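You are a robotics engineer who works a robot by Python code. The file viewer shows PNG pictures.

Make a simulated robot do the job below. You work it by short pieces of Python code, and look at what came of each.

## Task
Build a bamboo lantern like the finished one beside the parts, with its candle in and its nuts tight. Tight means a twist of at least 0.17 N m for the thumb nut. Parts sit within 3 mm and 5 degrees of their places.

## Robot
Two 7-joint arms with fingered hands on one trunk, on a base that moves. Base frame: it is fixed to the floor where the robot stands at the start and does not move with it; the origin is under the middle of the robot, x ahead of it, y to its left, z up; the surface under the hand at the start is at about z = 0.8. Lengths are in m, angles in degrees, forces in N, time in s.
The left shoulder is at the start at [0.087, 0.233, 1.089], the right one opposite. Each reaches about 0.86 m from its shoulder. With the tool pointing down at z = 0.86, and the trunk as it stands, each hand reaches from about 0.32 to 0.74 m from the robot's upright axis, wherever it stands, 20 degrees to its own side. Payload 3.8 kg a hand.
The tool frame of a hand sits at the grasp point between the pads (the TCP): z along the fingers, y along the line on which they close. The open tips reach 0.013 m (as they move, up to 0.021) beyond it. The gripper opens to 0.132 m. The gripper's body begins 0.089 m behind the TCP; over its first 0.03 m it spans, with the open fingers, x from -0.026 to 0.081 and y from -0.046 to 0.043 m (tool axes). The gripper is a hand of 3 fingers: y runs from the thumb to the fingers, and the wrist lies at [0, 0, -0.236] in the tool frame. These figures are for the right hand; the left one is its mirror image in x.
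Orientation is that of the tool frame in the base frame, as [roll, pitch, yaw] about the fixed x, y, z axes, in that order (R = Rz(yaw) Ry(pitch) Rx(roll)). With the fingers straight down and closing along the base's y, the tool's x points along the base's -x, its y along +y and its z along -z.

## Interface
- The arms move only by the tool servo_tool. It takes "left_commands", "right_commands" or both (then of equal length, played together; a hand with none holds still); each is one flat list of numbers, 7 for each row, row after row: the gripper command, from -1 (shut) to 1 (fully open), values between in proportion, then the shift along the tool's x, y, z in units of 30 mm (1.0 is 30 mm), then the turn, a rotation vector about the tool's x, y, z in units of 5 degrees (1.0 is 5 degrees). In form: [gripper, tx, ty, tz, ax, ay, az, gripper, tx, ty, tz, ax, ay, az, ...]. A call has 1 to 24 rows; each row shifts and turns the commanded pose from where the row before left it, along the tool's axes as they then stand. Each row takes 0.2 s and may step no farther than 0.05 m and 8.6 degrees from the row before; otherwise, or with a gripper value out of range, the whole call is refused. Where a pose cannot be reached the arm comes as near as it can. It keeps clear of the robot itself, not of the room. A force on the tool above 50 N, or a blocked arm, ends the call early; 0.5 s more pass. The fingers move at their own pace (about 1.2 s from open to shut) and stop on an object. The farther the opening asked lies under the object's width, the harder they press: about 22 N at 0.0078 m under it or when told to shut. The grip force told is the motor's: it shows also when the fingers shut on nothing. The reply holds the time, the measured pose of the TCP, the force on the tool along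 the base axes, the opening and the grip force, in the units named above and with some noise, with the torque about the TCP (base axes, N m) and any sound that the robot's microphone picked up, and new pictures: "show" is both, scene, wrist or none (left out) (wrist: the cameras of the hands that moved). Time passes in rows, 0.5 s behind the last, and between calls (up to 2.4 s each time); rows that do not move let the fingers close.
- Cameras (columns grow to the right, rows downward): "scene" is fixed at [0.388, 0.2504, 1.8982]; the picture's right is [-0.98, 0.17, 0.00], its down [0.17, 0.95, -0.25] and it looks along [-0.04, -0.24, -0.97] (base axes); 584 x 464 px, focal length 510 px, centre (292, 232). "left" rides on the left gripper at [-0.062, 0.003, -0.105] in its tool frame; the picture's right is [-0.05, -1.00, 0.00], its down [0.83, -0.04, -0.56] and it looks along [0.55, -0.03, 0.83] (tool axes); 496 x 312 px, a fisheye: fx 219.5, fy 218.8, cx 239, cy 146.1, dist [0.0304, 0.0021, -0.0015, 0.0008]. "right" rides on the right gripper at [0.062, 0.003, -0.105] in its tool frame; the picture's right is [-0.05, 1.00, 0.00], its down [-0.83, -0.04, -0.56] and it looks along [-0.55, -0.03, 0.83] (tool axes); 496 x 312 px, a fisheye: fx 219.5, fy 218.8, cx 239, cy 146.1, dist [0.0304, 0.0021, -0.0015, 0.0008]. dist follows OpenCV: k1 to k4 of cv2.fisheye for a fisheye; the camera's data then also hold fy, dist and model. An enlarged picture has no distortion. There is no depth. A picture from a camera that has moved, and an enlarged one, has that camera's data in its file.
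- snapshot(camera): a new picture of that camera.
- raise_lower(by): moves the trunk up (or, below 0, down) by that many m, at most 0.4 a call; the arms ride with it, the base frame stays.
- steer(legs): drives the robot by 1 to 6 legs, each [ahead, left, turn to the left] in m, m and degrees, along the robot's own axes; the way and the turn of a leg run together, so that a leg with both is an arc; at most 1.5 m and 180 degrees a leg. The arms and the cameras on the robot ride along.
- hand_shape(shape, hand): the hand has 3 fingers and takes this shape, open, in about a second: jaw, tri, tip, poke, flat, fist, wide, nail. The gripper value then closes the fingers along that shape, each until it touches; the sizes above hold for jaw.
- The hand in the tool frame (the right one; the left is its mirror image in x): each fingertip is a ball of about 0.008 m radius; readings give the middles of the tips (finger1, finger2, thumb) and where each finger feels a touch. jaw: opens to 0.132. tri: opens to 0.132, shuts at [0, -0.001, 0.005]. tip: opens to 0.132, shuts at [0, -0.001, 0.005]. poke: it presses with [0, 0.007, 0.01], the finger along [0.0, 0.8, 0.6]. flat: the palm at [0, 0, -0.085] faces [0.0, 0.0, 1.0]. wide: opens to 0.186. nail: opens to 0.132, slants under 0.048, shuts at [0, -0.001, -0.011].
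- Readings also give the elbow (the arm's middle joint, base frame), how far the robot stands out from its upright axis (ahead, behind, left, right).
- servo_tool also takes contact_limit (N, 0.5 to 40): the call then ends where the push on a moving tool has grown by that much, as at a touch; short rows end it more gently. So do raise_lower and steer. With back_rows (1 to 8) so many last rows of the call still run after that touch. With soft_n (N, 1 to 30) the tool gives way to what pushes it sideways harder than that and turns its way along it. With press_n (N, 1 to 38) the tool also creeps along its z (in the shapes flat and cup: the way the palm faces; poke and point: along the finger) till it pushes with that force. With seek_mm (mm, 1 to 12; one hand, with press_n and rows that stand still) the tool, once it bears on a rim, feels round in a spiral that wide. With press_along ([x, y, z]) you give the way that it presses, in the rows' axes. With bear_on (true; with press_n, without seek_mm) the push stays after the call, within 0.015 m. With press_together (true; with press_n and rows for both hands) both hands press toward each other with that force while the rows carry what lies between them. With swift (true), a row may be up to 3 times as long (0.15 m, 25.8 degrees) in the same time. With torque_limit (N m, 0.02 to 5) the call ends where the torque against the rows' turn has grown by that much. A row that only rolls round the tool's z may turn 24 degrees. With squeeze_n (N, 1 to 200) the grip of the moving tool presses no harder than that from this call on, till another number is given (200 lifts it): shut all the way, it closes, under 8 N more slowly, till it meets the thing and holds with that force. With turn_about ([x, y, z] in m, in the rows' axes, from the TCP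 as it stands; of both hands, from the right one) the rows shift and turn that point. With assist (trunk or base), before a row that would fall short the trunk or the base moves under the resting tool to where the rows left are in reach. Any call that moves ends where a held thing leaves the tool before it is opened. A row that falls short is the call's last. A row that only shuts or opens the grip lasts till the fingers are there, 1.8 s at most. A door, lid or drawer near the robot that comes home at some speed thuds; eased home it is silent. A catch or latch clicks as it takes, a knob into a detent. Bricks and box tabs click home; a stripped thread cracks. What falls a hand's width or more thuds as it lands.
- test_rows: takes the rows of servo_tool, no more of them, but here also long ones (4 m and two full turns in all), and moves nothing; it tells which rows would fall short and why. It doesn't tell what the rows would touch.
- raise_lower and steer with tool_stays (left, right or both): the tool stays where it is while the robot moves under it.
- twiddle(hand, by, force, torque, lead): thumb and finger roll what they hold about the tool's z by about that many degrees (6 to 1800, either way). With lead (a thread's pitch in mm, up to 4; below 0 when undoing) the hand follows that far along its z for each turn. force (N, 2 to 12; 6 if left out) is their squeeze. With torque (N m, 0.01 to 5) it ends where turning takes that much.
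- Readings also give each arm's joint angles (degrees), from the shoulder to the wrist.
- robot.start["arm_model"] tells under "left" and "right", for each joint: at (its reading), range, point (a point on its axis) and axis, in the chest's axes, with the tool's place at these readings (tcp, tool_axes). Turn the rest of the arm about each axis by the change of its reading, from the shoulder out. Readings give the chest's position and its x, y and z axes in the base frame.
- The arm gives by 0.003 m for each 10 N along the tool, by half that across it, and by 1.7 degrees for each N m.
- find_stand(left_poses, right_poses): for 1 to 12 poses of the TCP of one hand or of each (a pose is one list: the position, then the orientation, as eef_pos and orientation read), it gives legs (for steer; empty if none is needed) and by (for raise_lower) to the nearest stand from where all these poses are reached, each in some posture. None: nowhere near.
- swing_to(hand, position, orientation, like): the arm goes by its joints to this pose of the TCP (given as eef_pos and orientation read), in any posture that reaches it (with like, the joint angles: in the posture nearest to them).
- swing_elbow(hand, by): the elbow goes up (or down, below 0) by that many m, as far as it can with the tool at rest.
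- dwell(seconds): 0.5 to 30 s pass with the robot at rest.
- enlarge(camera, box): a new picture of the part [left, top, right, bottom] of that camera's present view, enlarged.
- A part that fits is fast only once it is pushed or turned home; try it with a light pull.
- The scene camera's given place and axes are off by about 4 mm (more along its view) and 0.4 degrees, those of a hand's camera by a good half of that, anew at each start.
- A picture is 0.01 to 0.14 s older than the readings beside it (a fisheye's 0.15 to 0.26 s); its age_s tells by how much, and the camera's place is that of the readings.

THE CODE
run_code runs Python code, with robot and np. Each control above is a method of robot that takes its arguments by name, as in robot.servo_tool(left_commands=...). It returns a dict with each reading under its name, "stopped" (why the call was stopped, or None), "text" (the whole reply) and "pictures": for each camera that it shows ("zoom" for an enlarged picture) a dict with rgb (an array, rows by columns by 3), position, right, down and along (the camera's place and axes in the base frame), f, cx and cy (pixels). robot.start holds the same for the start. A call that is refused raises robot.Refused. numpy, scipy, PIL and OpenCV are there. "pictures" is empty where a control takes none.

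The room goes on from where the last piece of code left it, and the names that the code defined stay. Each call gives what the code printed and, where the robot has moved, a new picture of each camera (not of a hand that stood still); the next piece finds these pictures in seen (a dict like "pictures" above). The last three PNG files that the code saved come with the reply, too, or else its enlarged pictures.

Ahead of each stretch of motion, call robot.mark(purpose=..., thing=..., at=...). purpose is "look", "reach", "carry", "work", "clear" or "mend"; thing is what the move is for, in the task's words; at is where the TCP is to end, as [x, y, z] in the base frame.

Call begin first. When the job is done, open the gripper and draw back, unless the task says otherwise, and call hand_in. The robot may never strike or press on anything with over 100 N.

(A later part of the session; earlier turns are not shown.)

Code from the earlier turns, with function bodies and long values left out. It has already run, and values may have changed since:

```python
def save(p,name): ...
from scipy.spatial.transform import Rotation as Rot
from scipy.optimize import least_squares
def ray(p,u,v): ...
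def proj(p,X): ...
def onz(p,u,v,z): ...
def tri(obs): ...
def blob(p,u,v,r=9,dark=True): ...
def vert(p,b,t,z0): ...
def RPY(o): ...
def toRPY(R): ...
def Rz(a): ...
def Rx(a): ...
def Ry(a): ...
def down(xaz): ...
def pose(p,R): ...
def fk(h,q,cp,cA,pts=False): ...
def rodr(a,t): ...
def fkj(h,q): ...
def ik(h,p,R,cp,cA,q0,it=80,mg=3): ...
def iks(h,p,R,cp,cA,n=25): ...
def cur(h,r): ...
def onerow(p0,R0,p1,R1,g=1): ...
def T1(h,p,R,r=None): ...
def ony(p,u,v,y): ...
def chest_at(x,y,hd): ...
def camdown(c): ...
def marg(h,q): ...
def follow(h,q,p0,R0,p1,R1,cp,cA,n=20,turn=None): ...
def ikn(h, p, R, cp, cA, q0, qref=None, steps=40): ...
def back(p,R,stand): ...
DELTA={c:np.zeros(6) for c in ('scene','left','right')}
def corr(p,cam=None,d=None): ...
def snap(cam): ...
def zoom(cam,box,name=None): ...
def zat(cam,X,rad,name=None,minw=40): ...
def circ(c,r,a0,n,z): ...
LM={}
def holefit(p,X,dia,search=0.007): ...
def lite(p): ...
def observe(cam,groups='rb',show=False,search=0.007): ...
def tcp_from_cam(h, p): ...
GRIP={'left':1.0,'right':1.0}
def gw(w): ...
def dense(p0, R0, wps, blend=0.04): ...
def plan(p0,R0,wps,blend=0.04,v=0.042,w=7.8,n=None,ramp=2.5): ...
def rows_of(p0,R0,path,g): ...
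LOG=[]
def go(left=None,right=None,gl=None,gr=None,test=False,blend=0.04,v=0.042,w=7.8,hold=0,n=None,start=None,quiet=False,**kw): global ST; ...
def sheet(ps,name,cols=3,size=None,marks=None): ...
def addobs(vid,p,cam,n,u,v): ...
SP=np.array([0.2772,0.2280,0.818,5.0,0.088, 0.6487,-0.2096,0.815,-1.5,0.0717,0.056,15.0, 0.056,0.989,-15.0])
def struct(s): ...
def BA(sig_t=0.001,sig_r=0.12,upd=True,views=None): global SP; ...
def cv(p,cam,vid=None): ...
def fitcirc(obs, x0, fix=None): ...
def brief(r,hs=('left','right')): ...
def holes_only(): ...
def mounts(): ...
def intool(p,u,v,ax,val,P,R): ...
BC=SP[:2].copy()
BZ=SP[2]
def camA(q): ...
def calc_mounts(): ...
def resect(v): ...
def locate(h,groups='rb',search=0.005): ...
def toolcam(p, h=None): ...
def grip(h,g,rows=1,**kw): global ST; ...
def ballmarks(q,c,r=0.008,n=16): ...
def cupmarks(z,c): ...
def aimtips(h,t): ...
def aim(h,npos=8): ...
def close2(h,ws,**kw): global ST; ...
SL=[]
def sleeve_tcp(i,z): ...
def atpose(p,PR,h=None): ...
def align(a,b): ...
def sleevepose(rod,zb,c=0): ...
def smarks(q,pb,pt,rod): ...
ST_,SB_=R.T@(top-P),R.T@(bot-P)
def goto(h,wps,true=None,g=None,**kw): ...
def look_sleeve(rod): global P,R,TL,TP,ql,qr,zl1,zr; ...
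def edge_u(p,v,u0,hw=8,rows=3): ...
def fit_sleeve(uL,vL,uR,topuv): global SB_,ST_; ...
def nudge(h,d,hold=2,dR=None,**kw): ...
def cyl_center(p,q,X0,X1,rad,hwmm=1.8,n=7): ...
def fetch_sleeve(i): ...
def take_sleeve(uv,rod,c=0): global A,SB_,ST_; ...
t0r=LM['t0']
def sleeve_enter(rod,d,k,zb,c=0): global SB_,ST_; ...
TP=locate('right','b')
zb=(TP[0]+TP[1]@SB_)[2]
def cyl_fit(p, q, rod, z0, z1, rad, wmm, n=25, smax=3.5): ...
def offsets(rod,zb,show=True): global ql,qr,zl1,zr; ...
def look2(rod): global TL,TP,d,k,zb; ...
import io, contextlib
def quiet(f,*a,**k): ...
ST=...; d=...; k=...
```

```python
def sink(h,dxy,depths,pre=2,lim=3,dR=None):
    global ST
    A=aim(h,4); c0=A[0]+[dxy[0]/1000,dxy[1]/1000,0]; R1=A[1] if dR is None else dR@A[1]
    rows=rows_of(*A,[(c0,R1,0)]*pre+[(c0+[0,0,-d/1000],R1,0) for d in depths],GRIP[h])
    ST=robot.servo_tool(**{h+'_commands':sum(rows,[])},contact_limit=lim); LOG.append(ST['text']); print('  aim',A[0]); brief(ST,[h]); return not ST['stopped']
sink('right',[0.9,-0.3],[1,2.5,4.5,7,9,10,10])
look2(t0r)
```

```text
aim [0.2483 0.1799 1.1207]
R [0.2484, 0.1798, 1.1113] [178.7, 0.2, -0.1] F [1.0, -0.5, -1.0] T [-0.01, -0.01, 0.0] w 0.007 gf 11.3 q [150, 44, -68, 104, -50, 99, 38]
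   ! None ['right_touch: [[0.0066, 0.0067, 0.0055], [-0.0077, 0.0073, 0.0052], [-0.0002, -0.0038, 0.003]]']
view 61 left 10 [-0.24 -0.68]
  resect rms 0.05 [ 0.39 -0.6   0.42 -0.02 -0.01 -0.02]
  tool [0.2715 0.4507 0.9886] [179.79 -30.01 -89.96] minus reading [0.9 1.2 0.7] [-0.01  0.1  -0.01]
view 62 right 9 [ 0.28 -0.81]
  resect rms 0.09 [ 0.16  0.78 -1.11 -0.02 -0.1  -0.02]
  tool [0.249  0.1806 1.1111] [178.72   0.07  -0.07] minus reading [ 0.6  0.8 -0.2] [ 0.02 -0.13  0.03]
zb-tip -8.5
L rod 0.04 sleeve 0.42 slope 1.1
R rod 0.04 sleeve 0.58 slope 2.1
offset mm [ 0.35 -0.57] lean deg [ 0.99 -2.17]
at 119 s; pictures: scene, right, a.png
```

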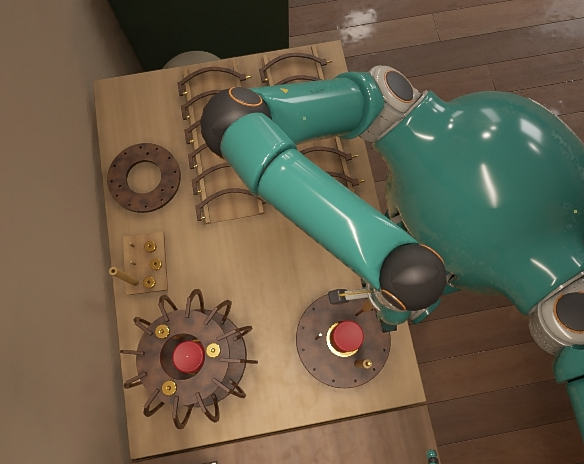

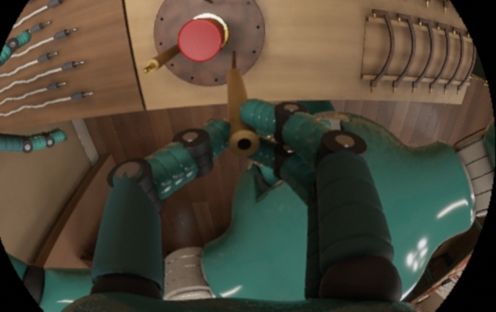

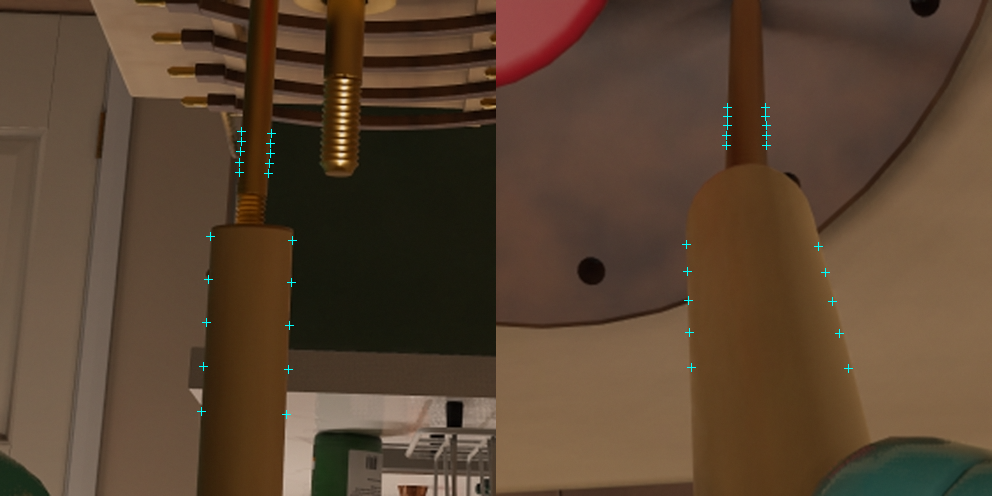

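```python
ok=sink('right',[-0.3,0.35],[1,2.5,4.5,7,10,13,16],pre=1,lim=4)
look2(t0r)
```

```text
aim [0.2492 0.1798 1.1107]
R [0.2494, 0.1796, 1.0942] [178.7, 0.2, 0.0] F [-0.8, -1.0, -0.8] T [-0.01, 0.0, -0.02] w 0.007 gf 11.0 q [148, 44, -69, 107, -51, 97, 39]
   ! None ['right_touch: [[0.0064, 0.0057, 0.0049], [-0.0066, 0.0072, 0.0053], [0.0001, -0.0037, 0.0028]]']
view 63 left 10 [-0.16 -0.63]
  resect rms 0.05 [ 0.48 -0.5   0.53 -0.01 -0.03 -0.03]
  tool [0.2717 0.4506 0.9886] [179.76 -30.   -89.96] minus reading [1.1 1.1 0.7] [-0.    0.12 -0.03]
view 64 right 9 [ 2.5  -1.91]
  resect rms 0.10 [-0.38  2.35 -0.54 -0.11 -0.15 -0.07]
  tool [0.2483 0.1808 1.0955] [178.72   0.18  -0.  ] minus reading [-1.1  1.2  1.3] [ 0.02 -0.02 -0.  ]
zb-tip -24.1
L rod 0.04 sleeve -0.45 slope 0.9
R rod 0.00 sleeve 0.34 slope 2.1
offset mm [-0.5  -0.31] lean deg [ 0.78 -2.15]
at 121 s; pictures: scene, right, a.png
```

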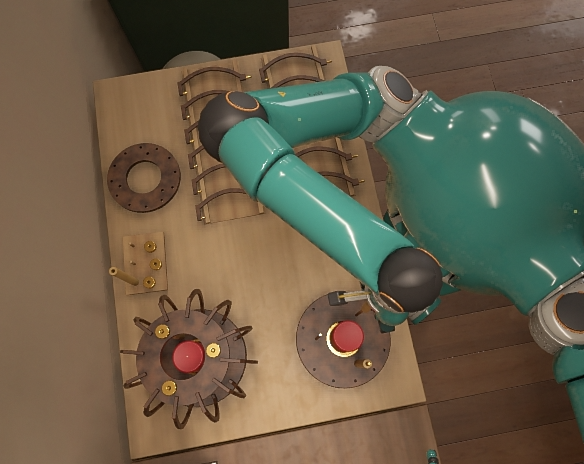

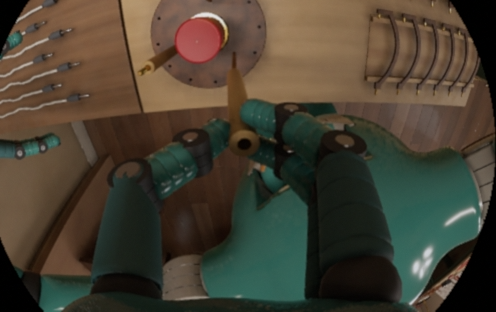

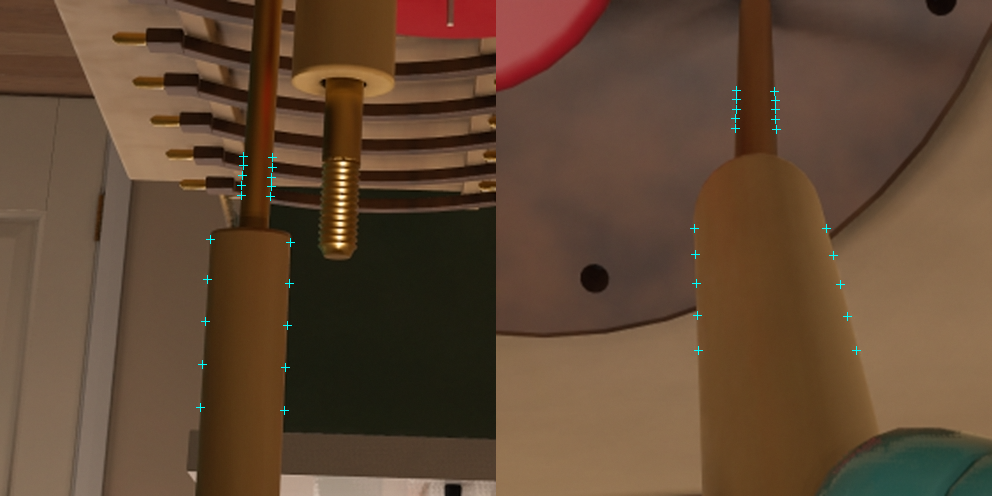

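```python
def sleeve_down(rod,c=0):
    global ST_,SB_
    P,R=TP; bot=np.array([rod[0]+d[0]/1000,rod[1]+d[1]/1000,zb]); top=bot+0.14*np.array([k[0],k[1],1])
    ST_,SB_=R.T@(top-P),R.T@(bot-P); A=aim('right',4)
    G1=sleevepose(rod,zb-0.015,c); G2=sleevepose(rod,BZ+0.012,c); G3=sleevepose(rod,BZ-0.006,c); print(G2[0],toRPY(G2[1]))
    assert go(right=[G1,G2],start={'right':A},test=True)
    go(right=[G1,G2],start={'right':A},v=0.015,w=1.5,blend=0.005)
    if abs(ST['right_ft_force'][2])<4: go(right=[G3],start={'right':G2},v=0.004,contact_limit=4)
    zat('left',[rod[0],rod[1],0.905],0.10,'a')
sleeve_down(t0r)
```

```text
[0.247  0.1861 0.9652] [176.5656  -0.6013   0.018 ]
6 rows: ['every row is in reach']
R [0.2463, 0.1855, 0.9668] [176.6, -0.5, -0.1] F [0.8, -0.6, -0.7] T [0.0, -0.02, 0.02] w 0.007 gf 10.8 q [139, 39, -78, 117, -63, 86, 45]
   ! None ['right_touch: [[0.007, 0.007, 0.0053], [-0.0067, 0.0075, 0.0058], [0.0008, -0.0038, 0.0032]]']
   err right [-0.7 -0.6  1.6] [ 0.03  0.1  -0.12] rows 12
R [0.2474, 0.1858, 0.952] [176.6, -0.5, -0.1] F [1.2, 0.5, 2.0] T [0.0, 0.02, -0.03] w 0.0075 gf 11.0 q [138, 39, -79, 118, -65, 85, 46]
   ! stopped in row 7 (right hand): the force on the tool changed by as much as was asked; the commanded pose now lies on the row's line, as far along as the tool got ['right_touch: [[0.0065, 0.0066, 0.0054], [-0.0071, 0.0066, 0.0044], [0.0004, -0.004, 0.0031]]', "stopped in row 7 (right hand): the force on the tool changed by as much as was asked; the commanded pose now lies on the row's line, as far along as the tool got"]
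   err right [ 0.4 -0.3  4.8] [ 0.03  0.1  -0.12] rows 7
at 126 s; pictures: scene, right, a.png
```

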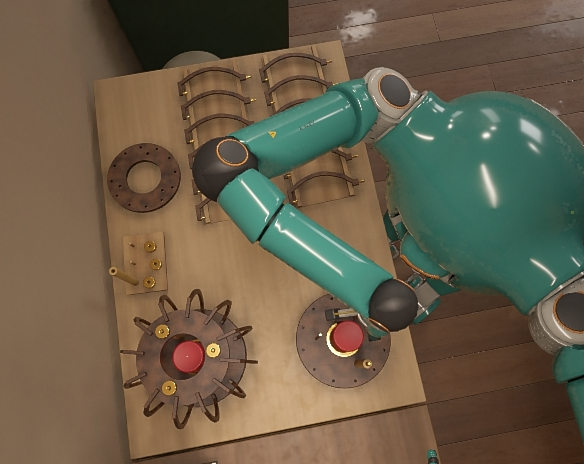

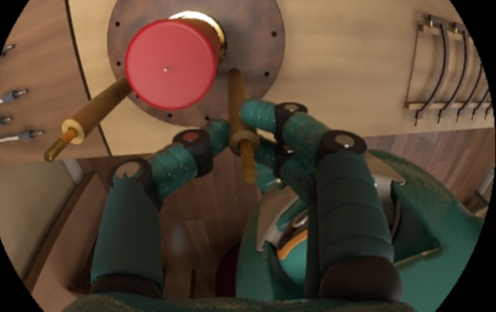

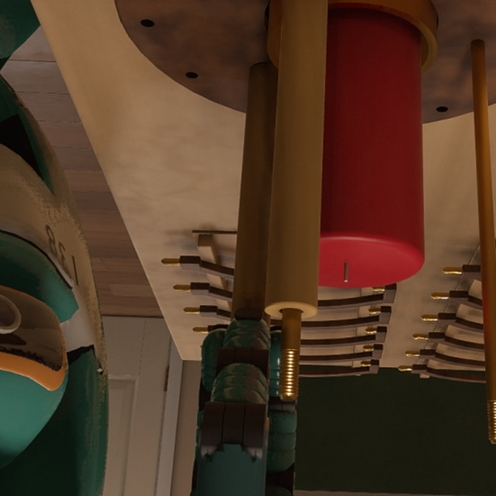

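```python
fetch_sleeve(2)
_=observe('scene','b',False,0.004)
A=aim('right',8); print(A[0],toRPY(A[1]))
z=zat('right',SL[2],0.03); q=atpose(z,A)
sheet([z],'a',marks=[np.vstack([proj(q,circ(SL[2],0.008,0,12,SL[2][2])),proj(q,SL[2])])]); print(proj(q,SL[2]))
```

```text
R [0.2476, 0.1847, 0.9525] [176.6, -0.5, -0.1] F [0.15, -0.23, 0.96] T [0.03, -0.01, -0.01] w 0.0292 gf 0.0 q [138, 39, -79, 118, -65, 84, 46]
   tips [[0.0122, 0.0205, 0.0056], [-0.0121, 0.0222, 0.005], [0.0006, -0.0225, 0.0036]]
18 rows: ['every row is in reach']
R [0.6981, 0.0265, 0.9737] [179.7, -0.3, -90.1] F [-0.3, -0.3, 1.7] T [0.02, 0.01, 0.0] w 0.0295 gf 0.0 q [125, 65, -89, 58, -74, 96, 48]
   err right [-2.4  1.4 -1.3] [-0.3  0.3 -0.1] rows 17
view 65 scene 12 [-0.08  0.02]
[0.7007 0.025  0.9749] [-180.        0.      -90.0409]
[[255.1084 248.6813]]
at 131 s; pictures: scene, right, a.png
```

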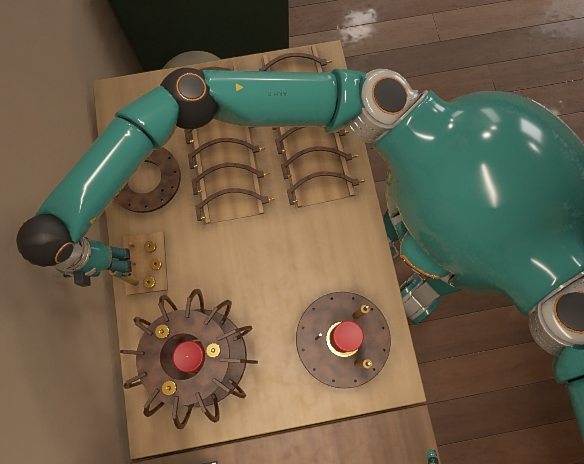

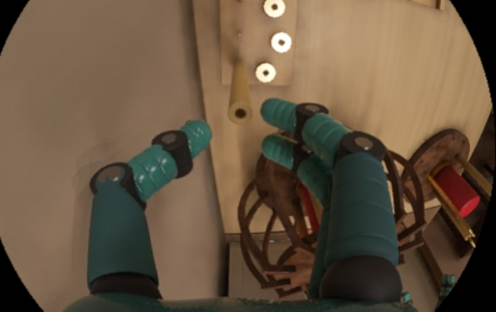

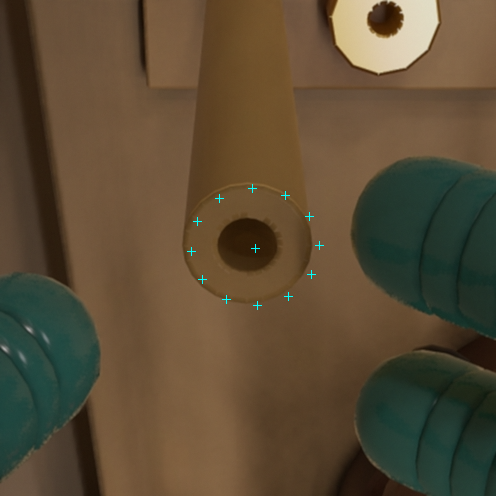

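```python
def take_sleeve(uv,rod,c=0):
    global ST_,SB_,A
    X=onz(atpose(z,A),*uv,0.9485); print(X)
    go(right=[([X[0]+0.003,X[1],0.940],down(-90))],start={'right':A},v=0.016)
    close2('right',[0.011,0.002],squeeze_n=11)
    assert ST['right_finger_force']>3
    robot.mark(purpose='carry',thing='bamboo sleeve',at=[float(rod[0]),float(rod[1]),0.953])
    ST_=np.array([0,0.0035,-0.0085]); SB_=np.array([0,0.001,0.1315])
    A=aim('right',4); G=sleevepose(rod,rod[2]+0.016,c)
    W=[(A[0]+[0,0,0.055],A[1]),([0.50,0.0,1.10],down(-50)),(G[0]+[0.04,-0.05,0.018],down(c-8)),(G[0]+[0,0,0.012],G[1]),G]
    bl=[0.02,0.1,0.05,0.008]
    if go(right=W,test=True,blend=bl,start={'right':A}): go(right=W,blend=bl,start={'right':A},v=0.038,hold=2)
t2r=LM['t2']
take_sleeve((247.8,244.5),t2r)
look2(t2r)
```

```text
[0.6984 0.0246 0.9485]
R [0.7015, 0.0244, 0.9402] [179.7, -0.2, -90.0] F [0.3, -0.5, -0.1] T [0.01, 0.01, 0.03] w 0.0295 gf 0.1 q [122, 65, -89, 60, -75, 92, 49]
   err right [ 0.1 -0.2  0.2] [-0.2  0.3 -0. ] rows 5
R [0.7002, 0.0252, 0.9412] [179.8, -0.2, -90.1] F [0.13, -0.26, 0.01] T [-0.01, 0.01, -0.02] w 0.0096 gf 11.0 q [122, 65, -89, 60, -75, 92, 49]
   ! None ['right_touch: [[0.0061, 0.0069, 0.0049], [-0.007, 0.0069, 0.0054], [0.0008, -0.005, 0.0037]]']
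   tips [[0.0122, 0.0106, 0.0047], [-0.0117, 0.0112, 0.0056], [0.0011, -0.0123, 0.0031]]
17 rows: ['every row is in reach']
R [0.3367, 0.2189, 1.1346] [179.1, -0.2, -0.2] F [0.35, -0.04, 0.08] T [0.0, 0.01, -0.02] w 0.01 gf 11.0 q [148, 42, -71, 86, -57, 107, 22]
   ! None ['right_touch: [[0.0073, 0.0055, 0.0031], [-0.0065, 0.0076, 0.0039], [0.001, -0.0051, 0.0034]]']
   err right [-1.7  1.  -1.5] [ 0.12 -0.2  -0.2 ] rows 19
view 66 left 10 [-0.31 -0.97]
  resect rms 0.04 [ 0.68 -0.13 -0.68  0.04 -0.04 -0.03]
  tool [0.2719 0.4503 0.9885] [179.76 -30.01 -89.97] minus reading [1.4 0.7 0.5] [-0.01  0.12 -0.04]
view 67 right 9 [ 1.62 -0.17]
  resect rms 0.06 [ 0.03  1.08  0.44 -0.06 -0.06  0.13]
  tool [0.3378 0.2195 1.1354] [178.99  -0.17  -0.23] minus reading [1.1 0.6 0.8] [-0.11  0.03 -0.03]
zb-tip 15.3
L rod 0.04 sleeve 1.90 slope -1.2
R rod -0.08 sleeve -5.52 slope 1.5
offset mm [0.77 5.46] lean deg [-0.91 -1.52]
at 138 s; pictures: scene, right, a.png
```

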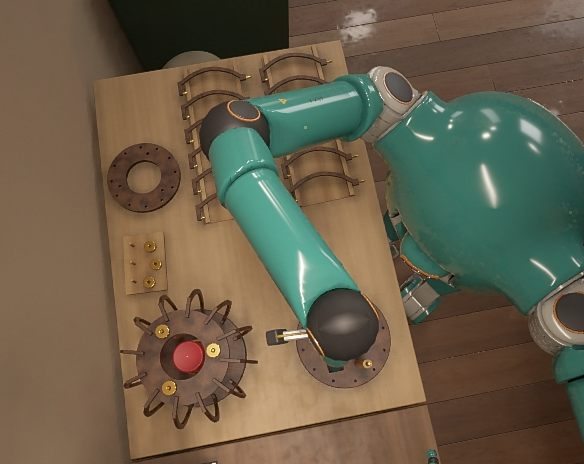

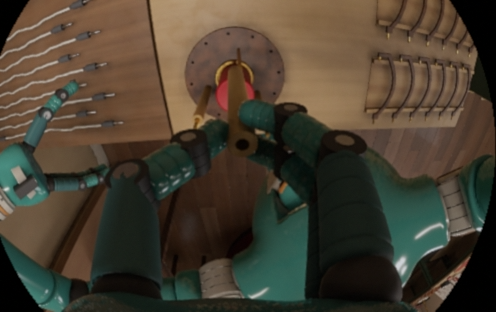

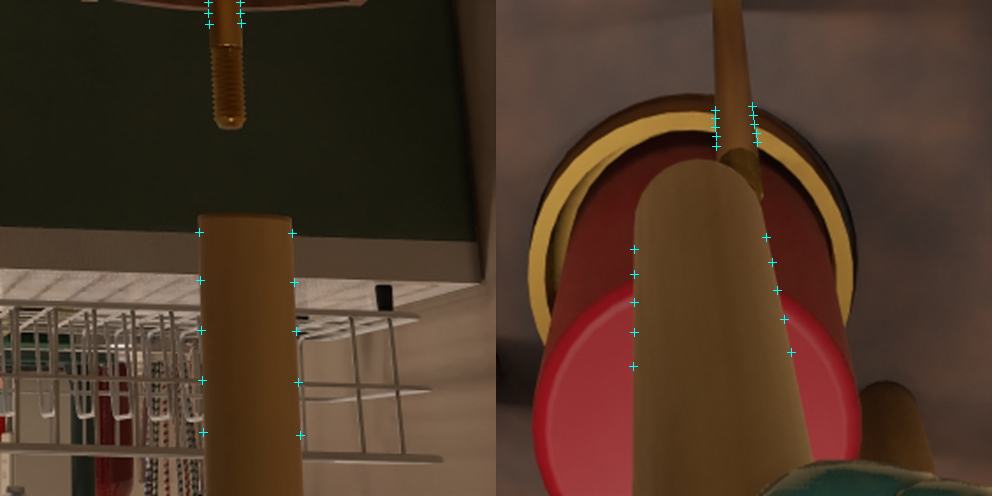

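```python
def sleeve_over(rod,h,c=0):
    global ST_,SB_
    P,R=TP; bot=np.array([rod[0]+d[0]/1000,rod[1]+d[1]/1000,zb]); top=bot+0.14*np.array([k[0],k[1],1])
    ST_,SB_=R.T@(top-P),R.T@(bot-P); print(ST_,SB_)
    A=aim('right',8); dd=A[0]-P; dR=A[1]@R.T; print((dd*1000).round(1))
    G=sleevepose(rod,rod[2]+h,c); G=(G[0]+dd,dR@G[1])
    go(right=[(G[0]+[0,0,0.007],G[1]),G],start={'right':A},v=0.004,w=1.0,blend=0.002,hold=2,quiet=True)
sleeve_over(t2r,0.004); look2(t2r)
```

```text
[-0.0008  0.0033 -0.0085] [ 0.001  -0.0029  0.1314]
[ 0.7 -1.1  0.5]
view 68 left 10 [ 0.01 -1.13]
  resect rms 0.04 [ 0.26 -0.05 -1.01  0.06 -0.03  0.  ]
  tool [0.2716 0.4506 0.9887] [179.79 -29.99 -89.99] minus reading [1.  1.1 0.8] [ 0.01  0.09 -0.04]
view 69 right 9 [ 1.32 -1.13]
  resect rms 0.08 [-0.08  0.55 -0.63 -0.15 -0.14  0.01]
  tool [0.3403 0.2165 1.1246] [177.61   1.06   0.12] minus reading [ 0.3  0.9 -0.2] [0.01 0.06 0.02]
zb-tip 4.5
L rod -0.04 sleeve -0.25 slope 0.9
R rod 0.00 sleeve 0.49 slope 0.3
offset mm [-0.11 -0.49] lean deg [ 0.98 -0.28]
at 140 s; pictures: scene, right, a.png
```

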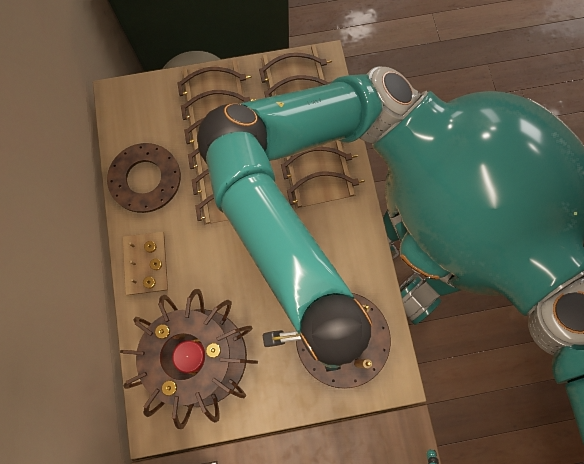

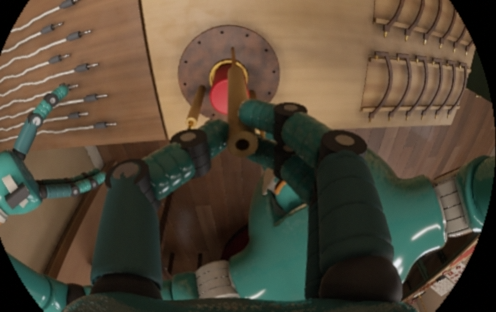

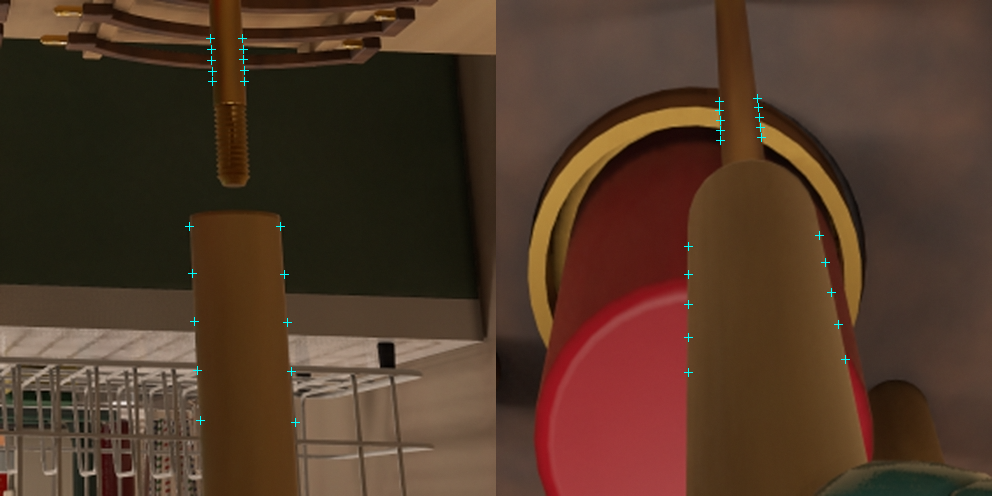

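```python
ok=sink('right',[0.1,0.25],[1.5,4,7,10,12.5,13.5,13.5],pre=0)
look2(t2r)
if ok and np.abs(d).max()<1.3:
    ok=sink('right',[-0.8*d[0],-0.8*d[1]],[1,2.5,4.5,7,10,13,16],pre=1,lim=4)
    look2(t2r)
```

```text
aim [0.3398 0.2167 1.1246]
R [0.3405, 0.2174, 1.1119] [177.6, 1.0, 0.1] F [0.2, 0.3, -1.1] T [0.01, -0.02, -0.01] w 0.01 gf 10.6 q [145, 42, -71, 88, -57, 106, 22]
   ! None ['right_touch: [[0.0069, 0.0057, 0.0033], [-0.0074, 0.0073, 0.0043], [0.0015, -0.0056, 0.0027]]']
view 70 left 10 [-0.17 -1.12]
  resect rms 0.04 [ 0.42 -0.17 -0.97  0.05 -0.03 -0.02]
  tool [0.2717 0.4506 0.9886] [179.78 -30.01 -89.97] minus reading [1.1 1.1 0.6] [-0.01  0.11 -0.03]
view 71 right 9 [ 2.01 -1.31]
  resect rms 0.03 [-0.61  1.04  0.54 -0.12 -0.06 -0.06]
  tool [0.3404 0.2171 1.1113] [177.69   1.05   0.03] minus reading [-0.1 -0.3 -0.6] [ 0.09  0.05 -0.07]
zb-tip -8.8
L rod 0.00 sleeve 0.17 slope 0.5
R rod 0.12 sleeve -0.27 slope 0.3
offset mm [0.1  0.39] lean deg [ 0.57 -0.28]
  aim [0.3398 0.2165 1.1112]
R [0.3392, 0.2147, 1.0959] [177.6, 0.9, 0.1] F [-0.5, 0.5, -0.4] T [-0.02, 0.01, -0.01] w 0.01 gf 11.1 q [145, 43, -73, 91, -57, 103, 22]
   ! None ['right_touch: [[0.0068, 0.0065, 0.0045], [-0.0069, 0.0076, 0.0037], [0.001, -0.0049, 0.0029]]']
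view 72 left 10 [ 0.69 -2.24]
  resect rms 0.05 [-0.3  -1.42 -0.03 -0.01 -0.03 -0.02]
  tool [0.2717 0.4505 0.9886] [179.76 -29.95 -89.99] minus reading [1.1 1.1 0.4] [ 0.05  0.12 -0.06]
view 73 right 8 [ 0.86 -2.2 ]
  resect rms 0.05 [-1.27  0.5  -0.6  -0.11 -0.12 -0.02]
  tool [0.3404 0.2171 1.0955] [177.6    1.02   0.04] minus reading [ 1.2  2.4 -0.4] [ 0.    0.12 -0.06]
zb-tip -24.6
L rod -0.04 sleeve 0.34 slope 0.3
R rod 0.04 sleeve -0.19 slope 0.3
offset mm [0.34 0.24] lean deg [ 0.37 -0.29]
at 143 s; pictures: scene, right, a.png
```

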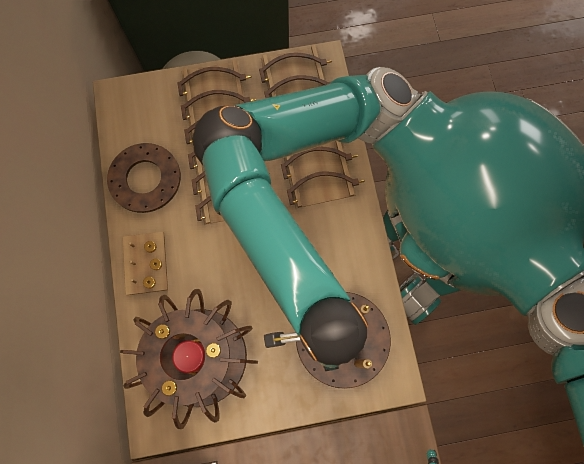

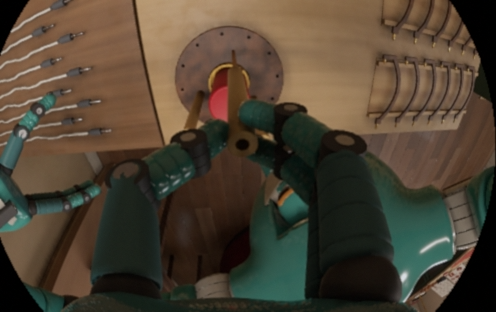

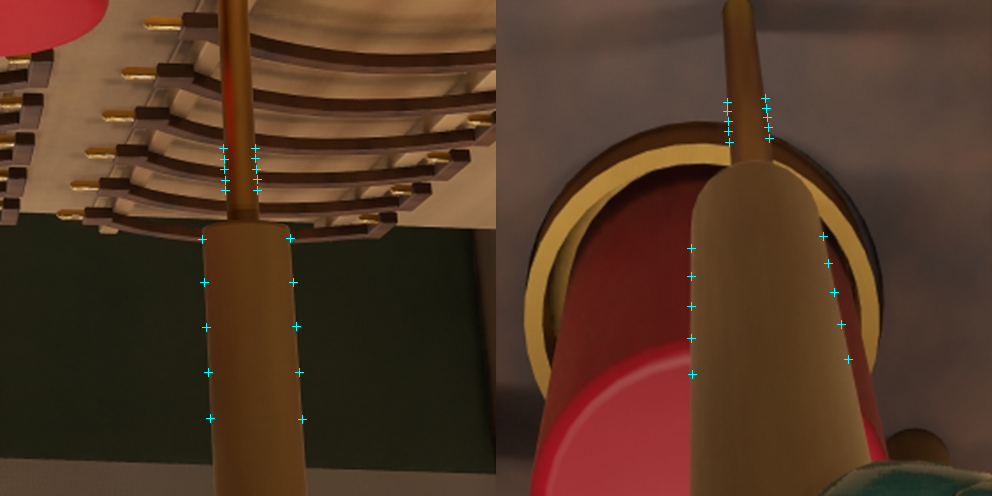

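```python
sleeve_down(t2r)
```

```text
[0.3392 0.2175 0.9658] [177.3129   0.6533  -0.0153]
6 rows: ['every row is in reach']
R [0.3385, 0.2173, 0.9666] [177.5, 0.5, 0.0] F [-0.5, -1.2, 0.2] T [0.01, 0.02, 0.01] w 0.0099 gf 11.3 q [133, 43, -78, 104, -68, 91, 28]
   ! None ['right_touch: [[0.0063, 0.0065, 0.0037], [-0.0073, 0.0073, 0.0041], [0.001, -0.0039, 0.0034]]']
   err right [-0.7 -0.2  0.8] [ 0.19 -0.15  0.01] rows 11
R [0.3396, 0.2181, 0.9533] [177.5, 0.5, 0.0] F [-1.0, -0.9, 2.1] T [0.0, -0.02, 0.05] w 0.0084 gf 10.9 q [133, 43, -80, 105, -69, 89, 28]
   ! stopped in row 7 (right hand): the force on the tool changed by as much as was asked; the commanded pose now lies on the row's line, as far along as the tool got ['right_touch: [[0.0072, 0.0059, 0.0037], [-0.007, 0.0072, 0.0045], [0.001, -0.0049, 0.0036]]', "stopped in row 7 (right hand): the force on the tool changed by as much as was asked; the commanded pose now lies on the row's line, as far along as the tool got"]
   err right [0.4 0.6 5.5] [ 0.19 -0.15  0.01] rows 7
at 148 s; pictures: scene, right, a.png
```

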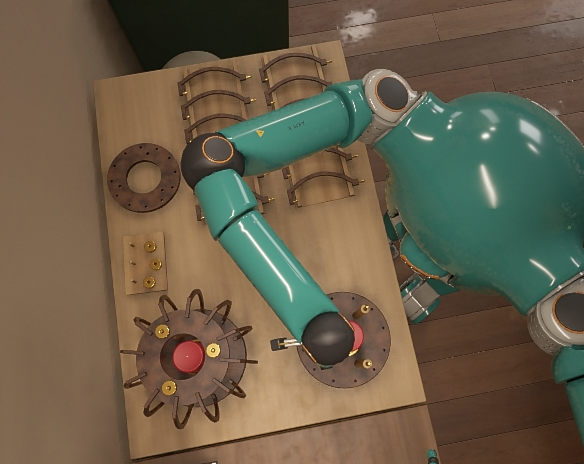

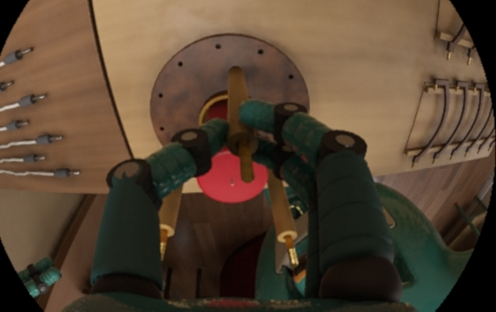

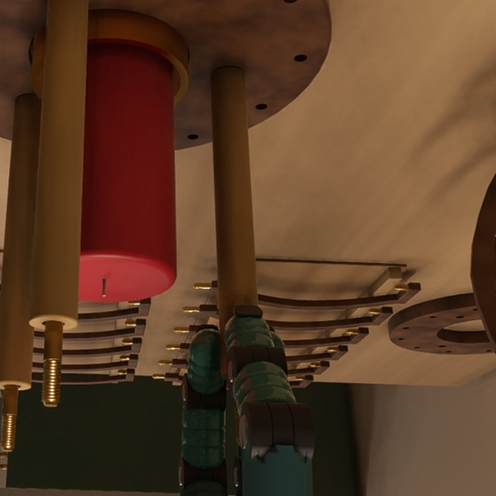

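```python
RC=SP[5:7].copy(); RA=SP[8]+SP[11]-60; print(RC,RA)
def u2(a): return np.array([np.cos(np.radians(a)),np.sin(np.radians(a))])
RT=RC+0.0606*u2(RA); cR=RA+90
robot.mark(purpose='clear',thing='bamboo sleeve',at=[0.339,0.218,1.03])
grip('right',gw(0.03))
A=aim('right',4)
W=[(A[0]*[1,1,0]+[0,0,1.04],A[1]),([0.50,-0.02,1.03],down(20)),([*RT,0.92],down(cR)),([*RT,0.85],down(cR))]
if go(right=W,test=True,blend=[0.025,0.12,0.05],start={'right':A}):
    robot.mark(purpose='reach',thing='top ring',at=[float(RT[0]),float(RT[1]),0.814])
    go(right=W,blend=[0.025,0.12,0.05],start={'right':A},v=0.046,gr=lambda u: gw(0.03) if u<1.1 else gw(0.055),hold=1)
```

```text
[ 0.6527 -0.2108] -46.66116061746156
R [0.3397, 0.2185, 0.9528] [177.5, 0.5, -0.1] F [-0.05, -0.64, 1.06] T [-0.01, 0.02, 0.03] w 0.0304 gf 0.0 q [133, 43, -80, 105, -69, 89, 28]
   tips [[0.0114, 0.0228, 0.0045], [-0.0119, 0.0225, 0.0041], [0.0005, -0.0233, 0.0034]]
20 rows: ['every row is in reach']
R [0.6931, -0.2539, 0.8516] [-179.9, -0.1, 43.4] F [-0.3, 0.3, -0.3] T [0.0, -0.01, 0.0] w 0.0536 gf 0.1 q [96, 98, -80, 73, -75, 80, -108]
   err right [-1.2  1.   1.6] [ 0.14 -0.    0.06] rows 20
at 153 s; pictures: scene, right
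```

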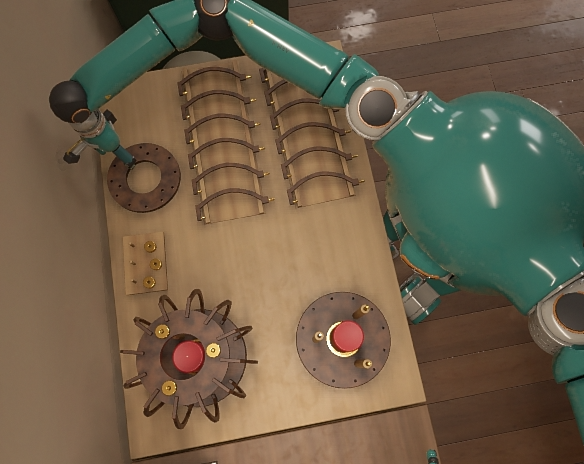

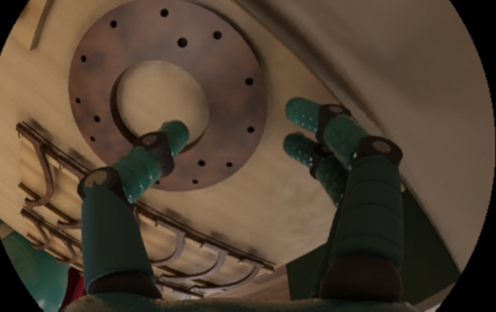

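```python
_=observe('scene','b',False,0.004)
TP=locate('right','r')
zs=[zat('right',LM[n],0.012,minw=30) for n in ('R0','R1','R2')]
for z_,n in zip(zs,('R0','R1','R2')):
    if z_ is not None: f=holefit(z_,LM[n],0.007,0.004); print(n,None if f is None else 7*np.sqrt(f[1]))
for n in ('r0','r1','r8','r9','r10','r11'):
    z_=zat('right',LM[n],0.012,minw=30)
    if z_ is not None: f=holefit(z_,LM[n],0.0055,0.004); print(n,None if f is None else 5.5*np.sqrt(f[1]))
sheet([z_ for z_ in zs if z_ is not None],'a'); print(ST['right_fingertips'])
zat('scene',[*BC,0.95],0.09,'b');
```

```text
view 74 scene 12 [-0.06  0.02]
view 75 right 14 [ 1.11 -0.13]
  resect rms 0.11 [-0.84  0.77  1.17  0.06 -0.08  0.07]
  tool [ 0.6946 -0.2545  0.8511] [-179.9    -0.09   43.29] minus reading [ 1.5 -0.6 -0.5] [-0.01  0.01 -0.11]
R0 7.057561668866606
R1 7.135634764516939
R2 7.110103883735867
r0 5.789702407693569
r1 5.960845133359663
r8 5.869127131183046
r9 5.910520083053104
r10 5.925344105070128
r11 5.915907952635385
[[0.011, 0.0351, 0.0053], [-0.0119, 0.035, 0.0056], [0.0, -0.0357, 0.0045]]
at 153 s; pictures: a.png, b.png
```

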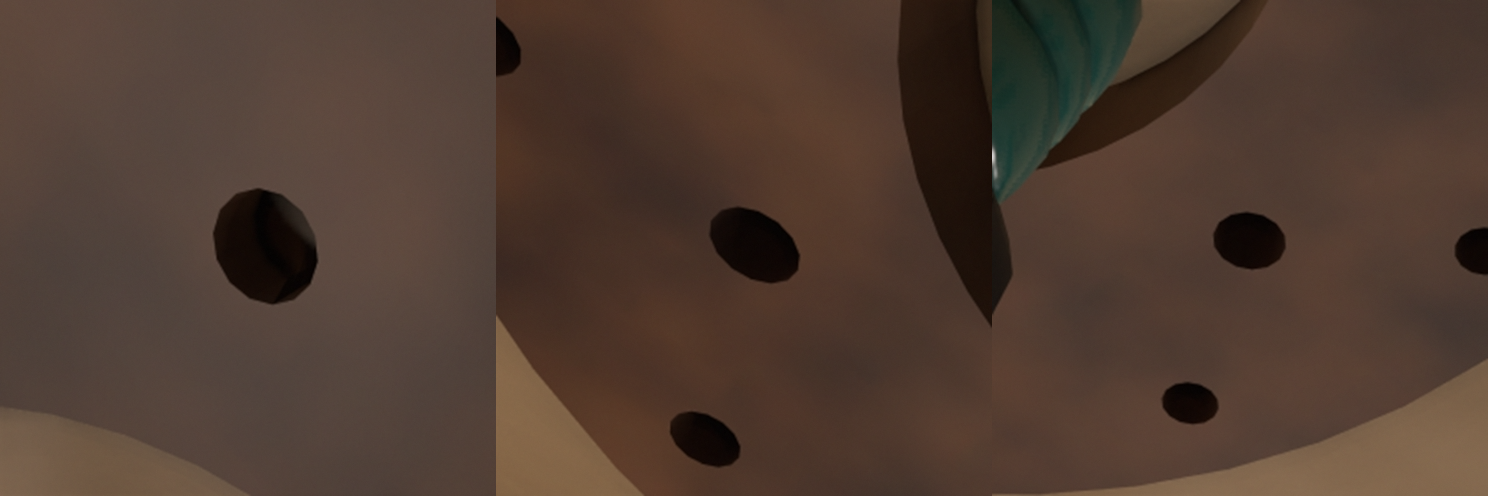

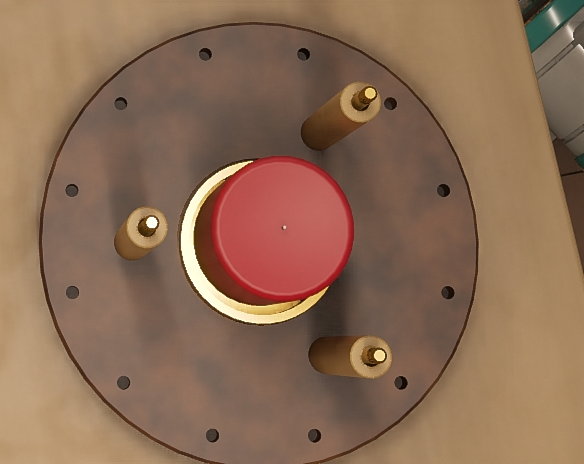

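```python
A=aim('right',8); dd=A[0]-TP[0]; print((dd*1000).round(1))
G=(np.array([*RT,0.8143])+dd,down(cR))
go(right=[(G[0]+[0,0,0.008],G[1])],start={'right':A},v=0.015,quiet=True)
go(right=[G],start={'right':(G[0]+[0,0,0.008],G[1])},v=0.004,contact_limit=3)
close2('right',[0.040,0.030],squeeze_n=16)
```

```text
[-0.4 -0.3 -1.5]
R [0.6921, -0.2547, 0.8143] [-180.0, -0.2, 43.3] F [0.3, -0.8, 0.1] T [-0.02, 0.0, 0.04] w 0.0539 gf 0.2 q [92, 96, -81, 73, -74, 75, -108]
   ! stopped in row 5 (right hand): the force on the tool changed by as much as was asked; the commanded pose now lies on the row's line, as far along as the tool got ["stopped in row 5 (right hand): the force on the tool changed by as much as was asked; the commanded pose now lies on the row's line, as far along as the tool got"]
   err right [-1.8  0.4  1.5] [ 0.14 -0.15 -0.04] rows 5
R [0.6922, -0.2547, 0.8142] [-179.9, -0.2, 43.3] F [0.15, -0.15, 0.1] T [0.04, -0.01, -0.03] w 0.0369 gf 15.6 q [92, 96, -81, 73, -74, 75, -108]
   ! None ['right_touch: [[0.0104, 0.0214, 0.0046], [-0.0108, 0.0204, 0.0052], [-0.0005, -0.0185, 0.0022]]']
   tips [[0.0124, 0.0263, 0.0046], [-0.0122, 0.0265, 0.0046], [0.0001, -0.0251, 0.003]]
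at 157 s; pictures: scene, right
```

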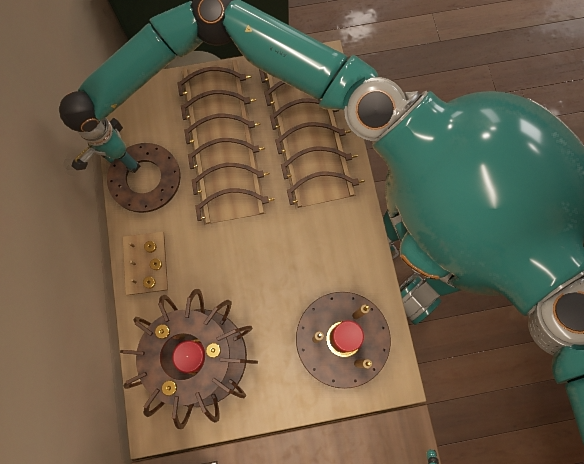

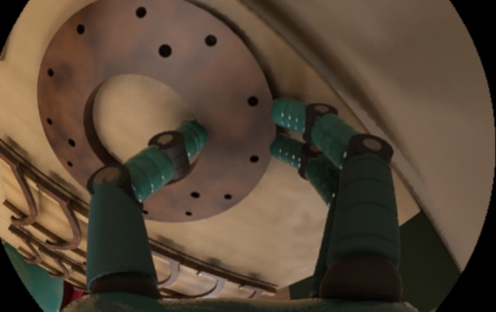

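```python
RL={}
for k_,X in enumerate(circ((0,0),SP[9],0,12,0)): RL['q%d'%k_]=X
for k_,X in enumerate(circ((0,0),SP[10],SP[11],3,0)): RL['Q%d'%k_]=X
# ring pose in the tool frame: ring frame z up, origin on the top face
P,R=cur('right',ST); RING=(R.T@(np.array([*RC,SP[7]])-P),R.T@Rz(SP[8]))
def ring_inhand(search=0.004,show=None):
    global RING
    t,Q=RING; obs=[]; f=toolcam(snap('right')); pics=[];mk=[]
    for names in (['q0','q1','q2','Q0'],['q3','q4','q5','Q1'],['q6','q7','q8','Q2'],['q9','q10','q11']):
        X=np.array([t+Q@RL[n] for n in names]); uv=proj(f,X); lo=uv.min(0)-16; hi=uv.max(0)+16
        box=[max(0,lo[0]),max(0,lo[1]),min(496,hi[0]),min(312,hi[1])]
        if box[3]-box[1]<10 or box[2]-box[0]<10: continue
        p=zoom('right',box); q=toolcam(p)
        # camera in the ring frame
        qq=dict(q); qq['position']=Q.T@(q['position']-t)
        for a in ('right','down','along'): qq[a]=Q.T@q[a]
        qq['cam']='none'; m=[]
        for n in names:
            h=holefit(qq,RL[n],0.0071 if n[0]=='Q' else 0.0059,search)
            if h is not None and 0.85<h[1]<1.15: obs.append((q,n,h[0])); m.append(h[0])
        pics.append(p); mk.append(m)
    def res(x):
        Q1=Rot.from_rotvec(x[3:]).as_matrix()@Q; r=[]
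        for q,n,uv in obs: X=t+x[:3]+Q1@RL[n]; r.append((proj(q,X)[0]-uv)/q['f']*((X-q['position'])@q['along'])*1000)
        return np.concatenate(r)
    s=least_squares(res,np.zeros(6),loss='soft_l1',f_scale=0.15,x_scale='jac'); RING=(t+s.x[:3],Rot.from_rotvec(s.x[3:]).as_matrix()@Q)
    print('ring in hand',len(obs),'rms %.2f'%np.sqrt((s.fun**2).mean()),(RING[0]*1000).round(2),'normal deg',np.degrees(RING[1][:2,2]).round(2),'change',(s.x*np.r_[[1000]*3,[57.3]*3]).round(2))
    if show: sheet(pics,show,cols=2,marks=mk)
DELTA['none']=np.zeros(6)
ring_inhand()
robot.mark(purpose='carry',thing='top ring',at=[0.303,0.168,0.976])
nudge('right',[0,0,12],v=0.005,hold=2)
ring_inhand(0.006)
ST=robot.dwell(seconds=1.0); brief(ST,['right']); ring_inhand()
```

```text
ring in hand 13 rms 0.03 [  0.09 -60.     1.69] normal deg [ 0.13 -0.07] change [-1.27 -0.95 -0.28  0.03  0.07  0.  ]
  aim [ 0.6937 -0.2551  0.8143] [-179.99    0.     43.33]
R [0.6943, -0.2553, 0.8269] [-180.0, -0.2, 43.3] F [0.38, 0.33, -0.9] T [-0.05, -0.01, 0.0] w 0.0365 gf 16.4 q [93, 97, -80, 73, -74, 77, -108]
   ! None ['right_touch: [[0.0111, 0.0218, 0.0049], [-0.011, 0.0211, 0.0049], [-0.0003, -0.0184, 0.0029]]']
   err right [ 0.6 -0.2  0.6] [ 0.13 -0.16 -0.03] rows 7
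ring in hand 12 rms 0.03 [  0.06 -60.19   2.75] normal deg [ 0.15 -0.86] change [-0.03 -0.19  1.06 -0.79 -0.02 -0.05]
R [0.6943, -0.2554, 0.8268] [-180.0, -0.2, 43.3] F [0.09, -0.16, -1.29] T [-0.07, -0.07, 0.0] w 0.0365 gf 16.1 q [93, 96, -80, 73, -74, 77, -108]
   ! None ['right_touch: [[0.0109, 0.0209, 0.0051], [-0.0111, 0.0213, 0.0052], [0.0005, -0.0189, 0.0027]]']
ring in hand 13 rms 0.03 [  0.06 -60.17   2.74] normal deg [ 0.15 -0.87] change [ 0.    0.02 -0.01 -0.01 -0.    0.  ]
at 160 s; pictures: scene, right, 1658_zoom.png, 1659_zoom.png, 1660_zoom.png
```

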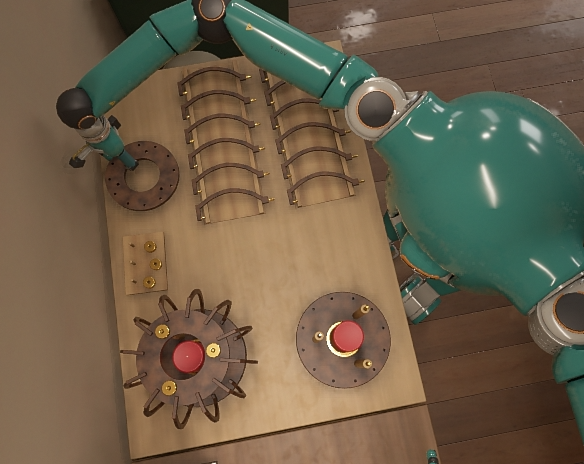

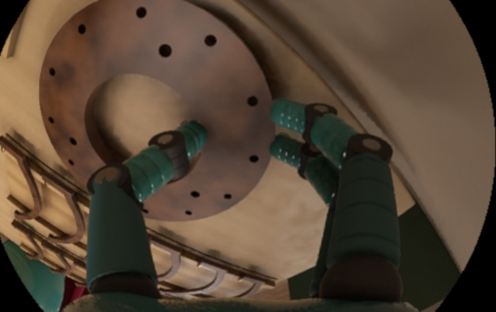

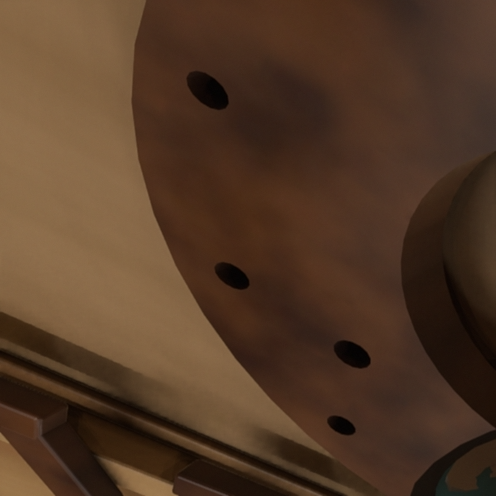

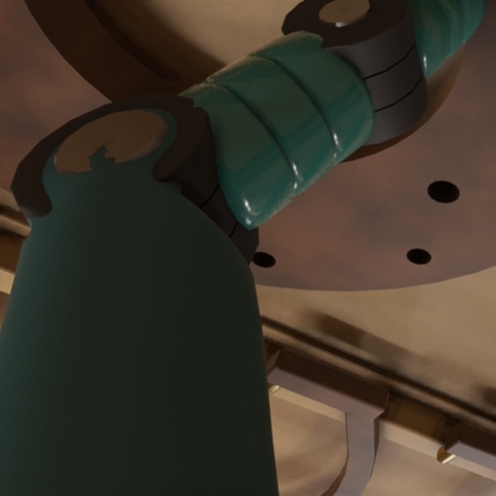

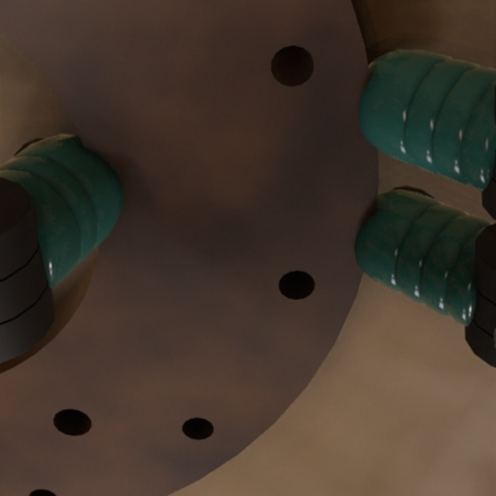

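```python
RYAW=SP[3]+SP[14]-SP[11]; TIPZ=SP[13]
def ringpose(zbot,dx=0,dy=0,dyaw=0):
    t,Q=RING; Rt=Rz(RYAW+dyaw)@Q.T; return np.array([BC[0]+dx,BC[1]+dy,zbot+0.012])-Rt@t,Rt
G=ringpose(TIPZ+0.012); print(G[0],toRPY(G[1]))
A=aim('right',4)
W=[(A[0]+[0,0,0.04],A[1]),([0.50,-0.07,1.035],down(30)),(G[0]+[0,0,0.02],G[1]),G]; bl=[0.03,0.12,0.018]
if go(right=W,test=True,blend=bl,start={'right':A}): go(right=W,blend=bl,start={'right':A},v=0.034,hold=2,ramp=None) if False else go(right=W,blend=bl,start={'right':A},v=0.034,hold=2)
```

```text
[0.3031 0.1681 1.0145] [-179.1347   -0.1503   19.3027]
18 rows: ['every row is in reach']
R [0.304, 0.1669, 1.0157] [-179.3, -0.2, 19.4] F [-0.11, -0.26, -1.28] T [-0.08, 0.0, 0.01] w 0.0364 gf 15.6 q [135, 50, -69, 116, -63, 93, 17]
   ! None ['right_touch: [[0.0109, 0.0208, 0.0056], [-0.0106, 0.0193, 0.0052], [0.0001, -0.019, 0.0025]]']
   err right [ 0.9 -1.2  1.2] [-0.14 -0.1   0.1 ] rows 24
at 165 s; pictures: scene, right
```

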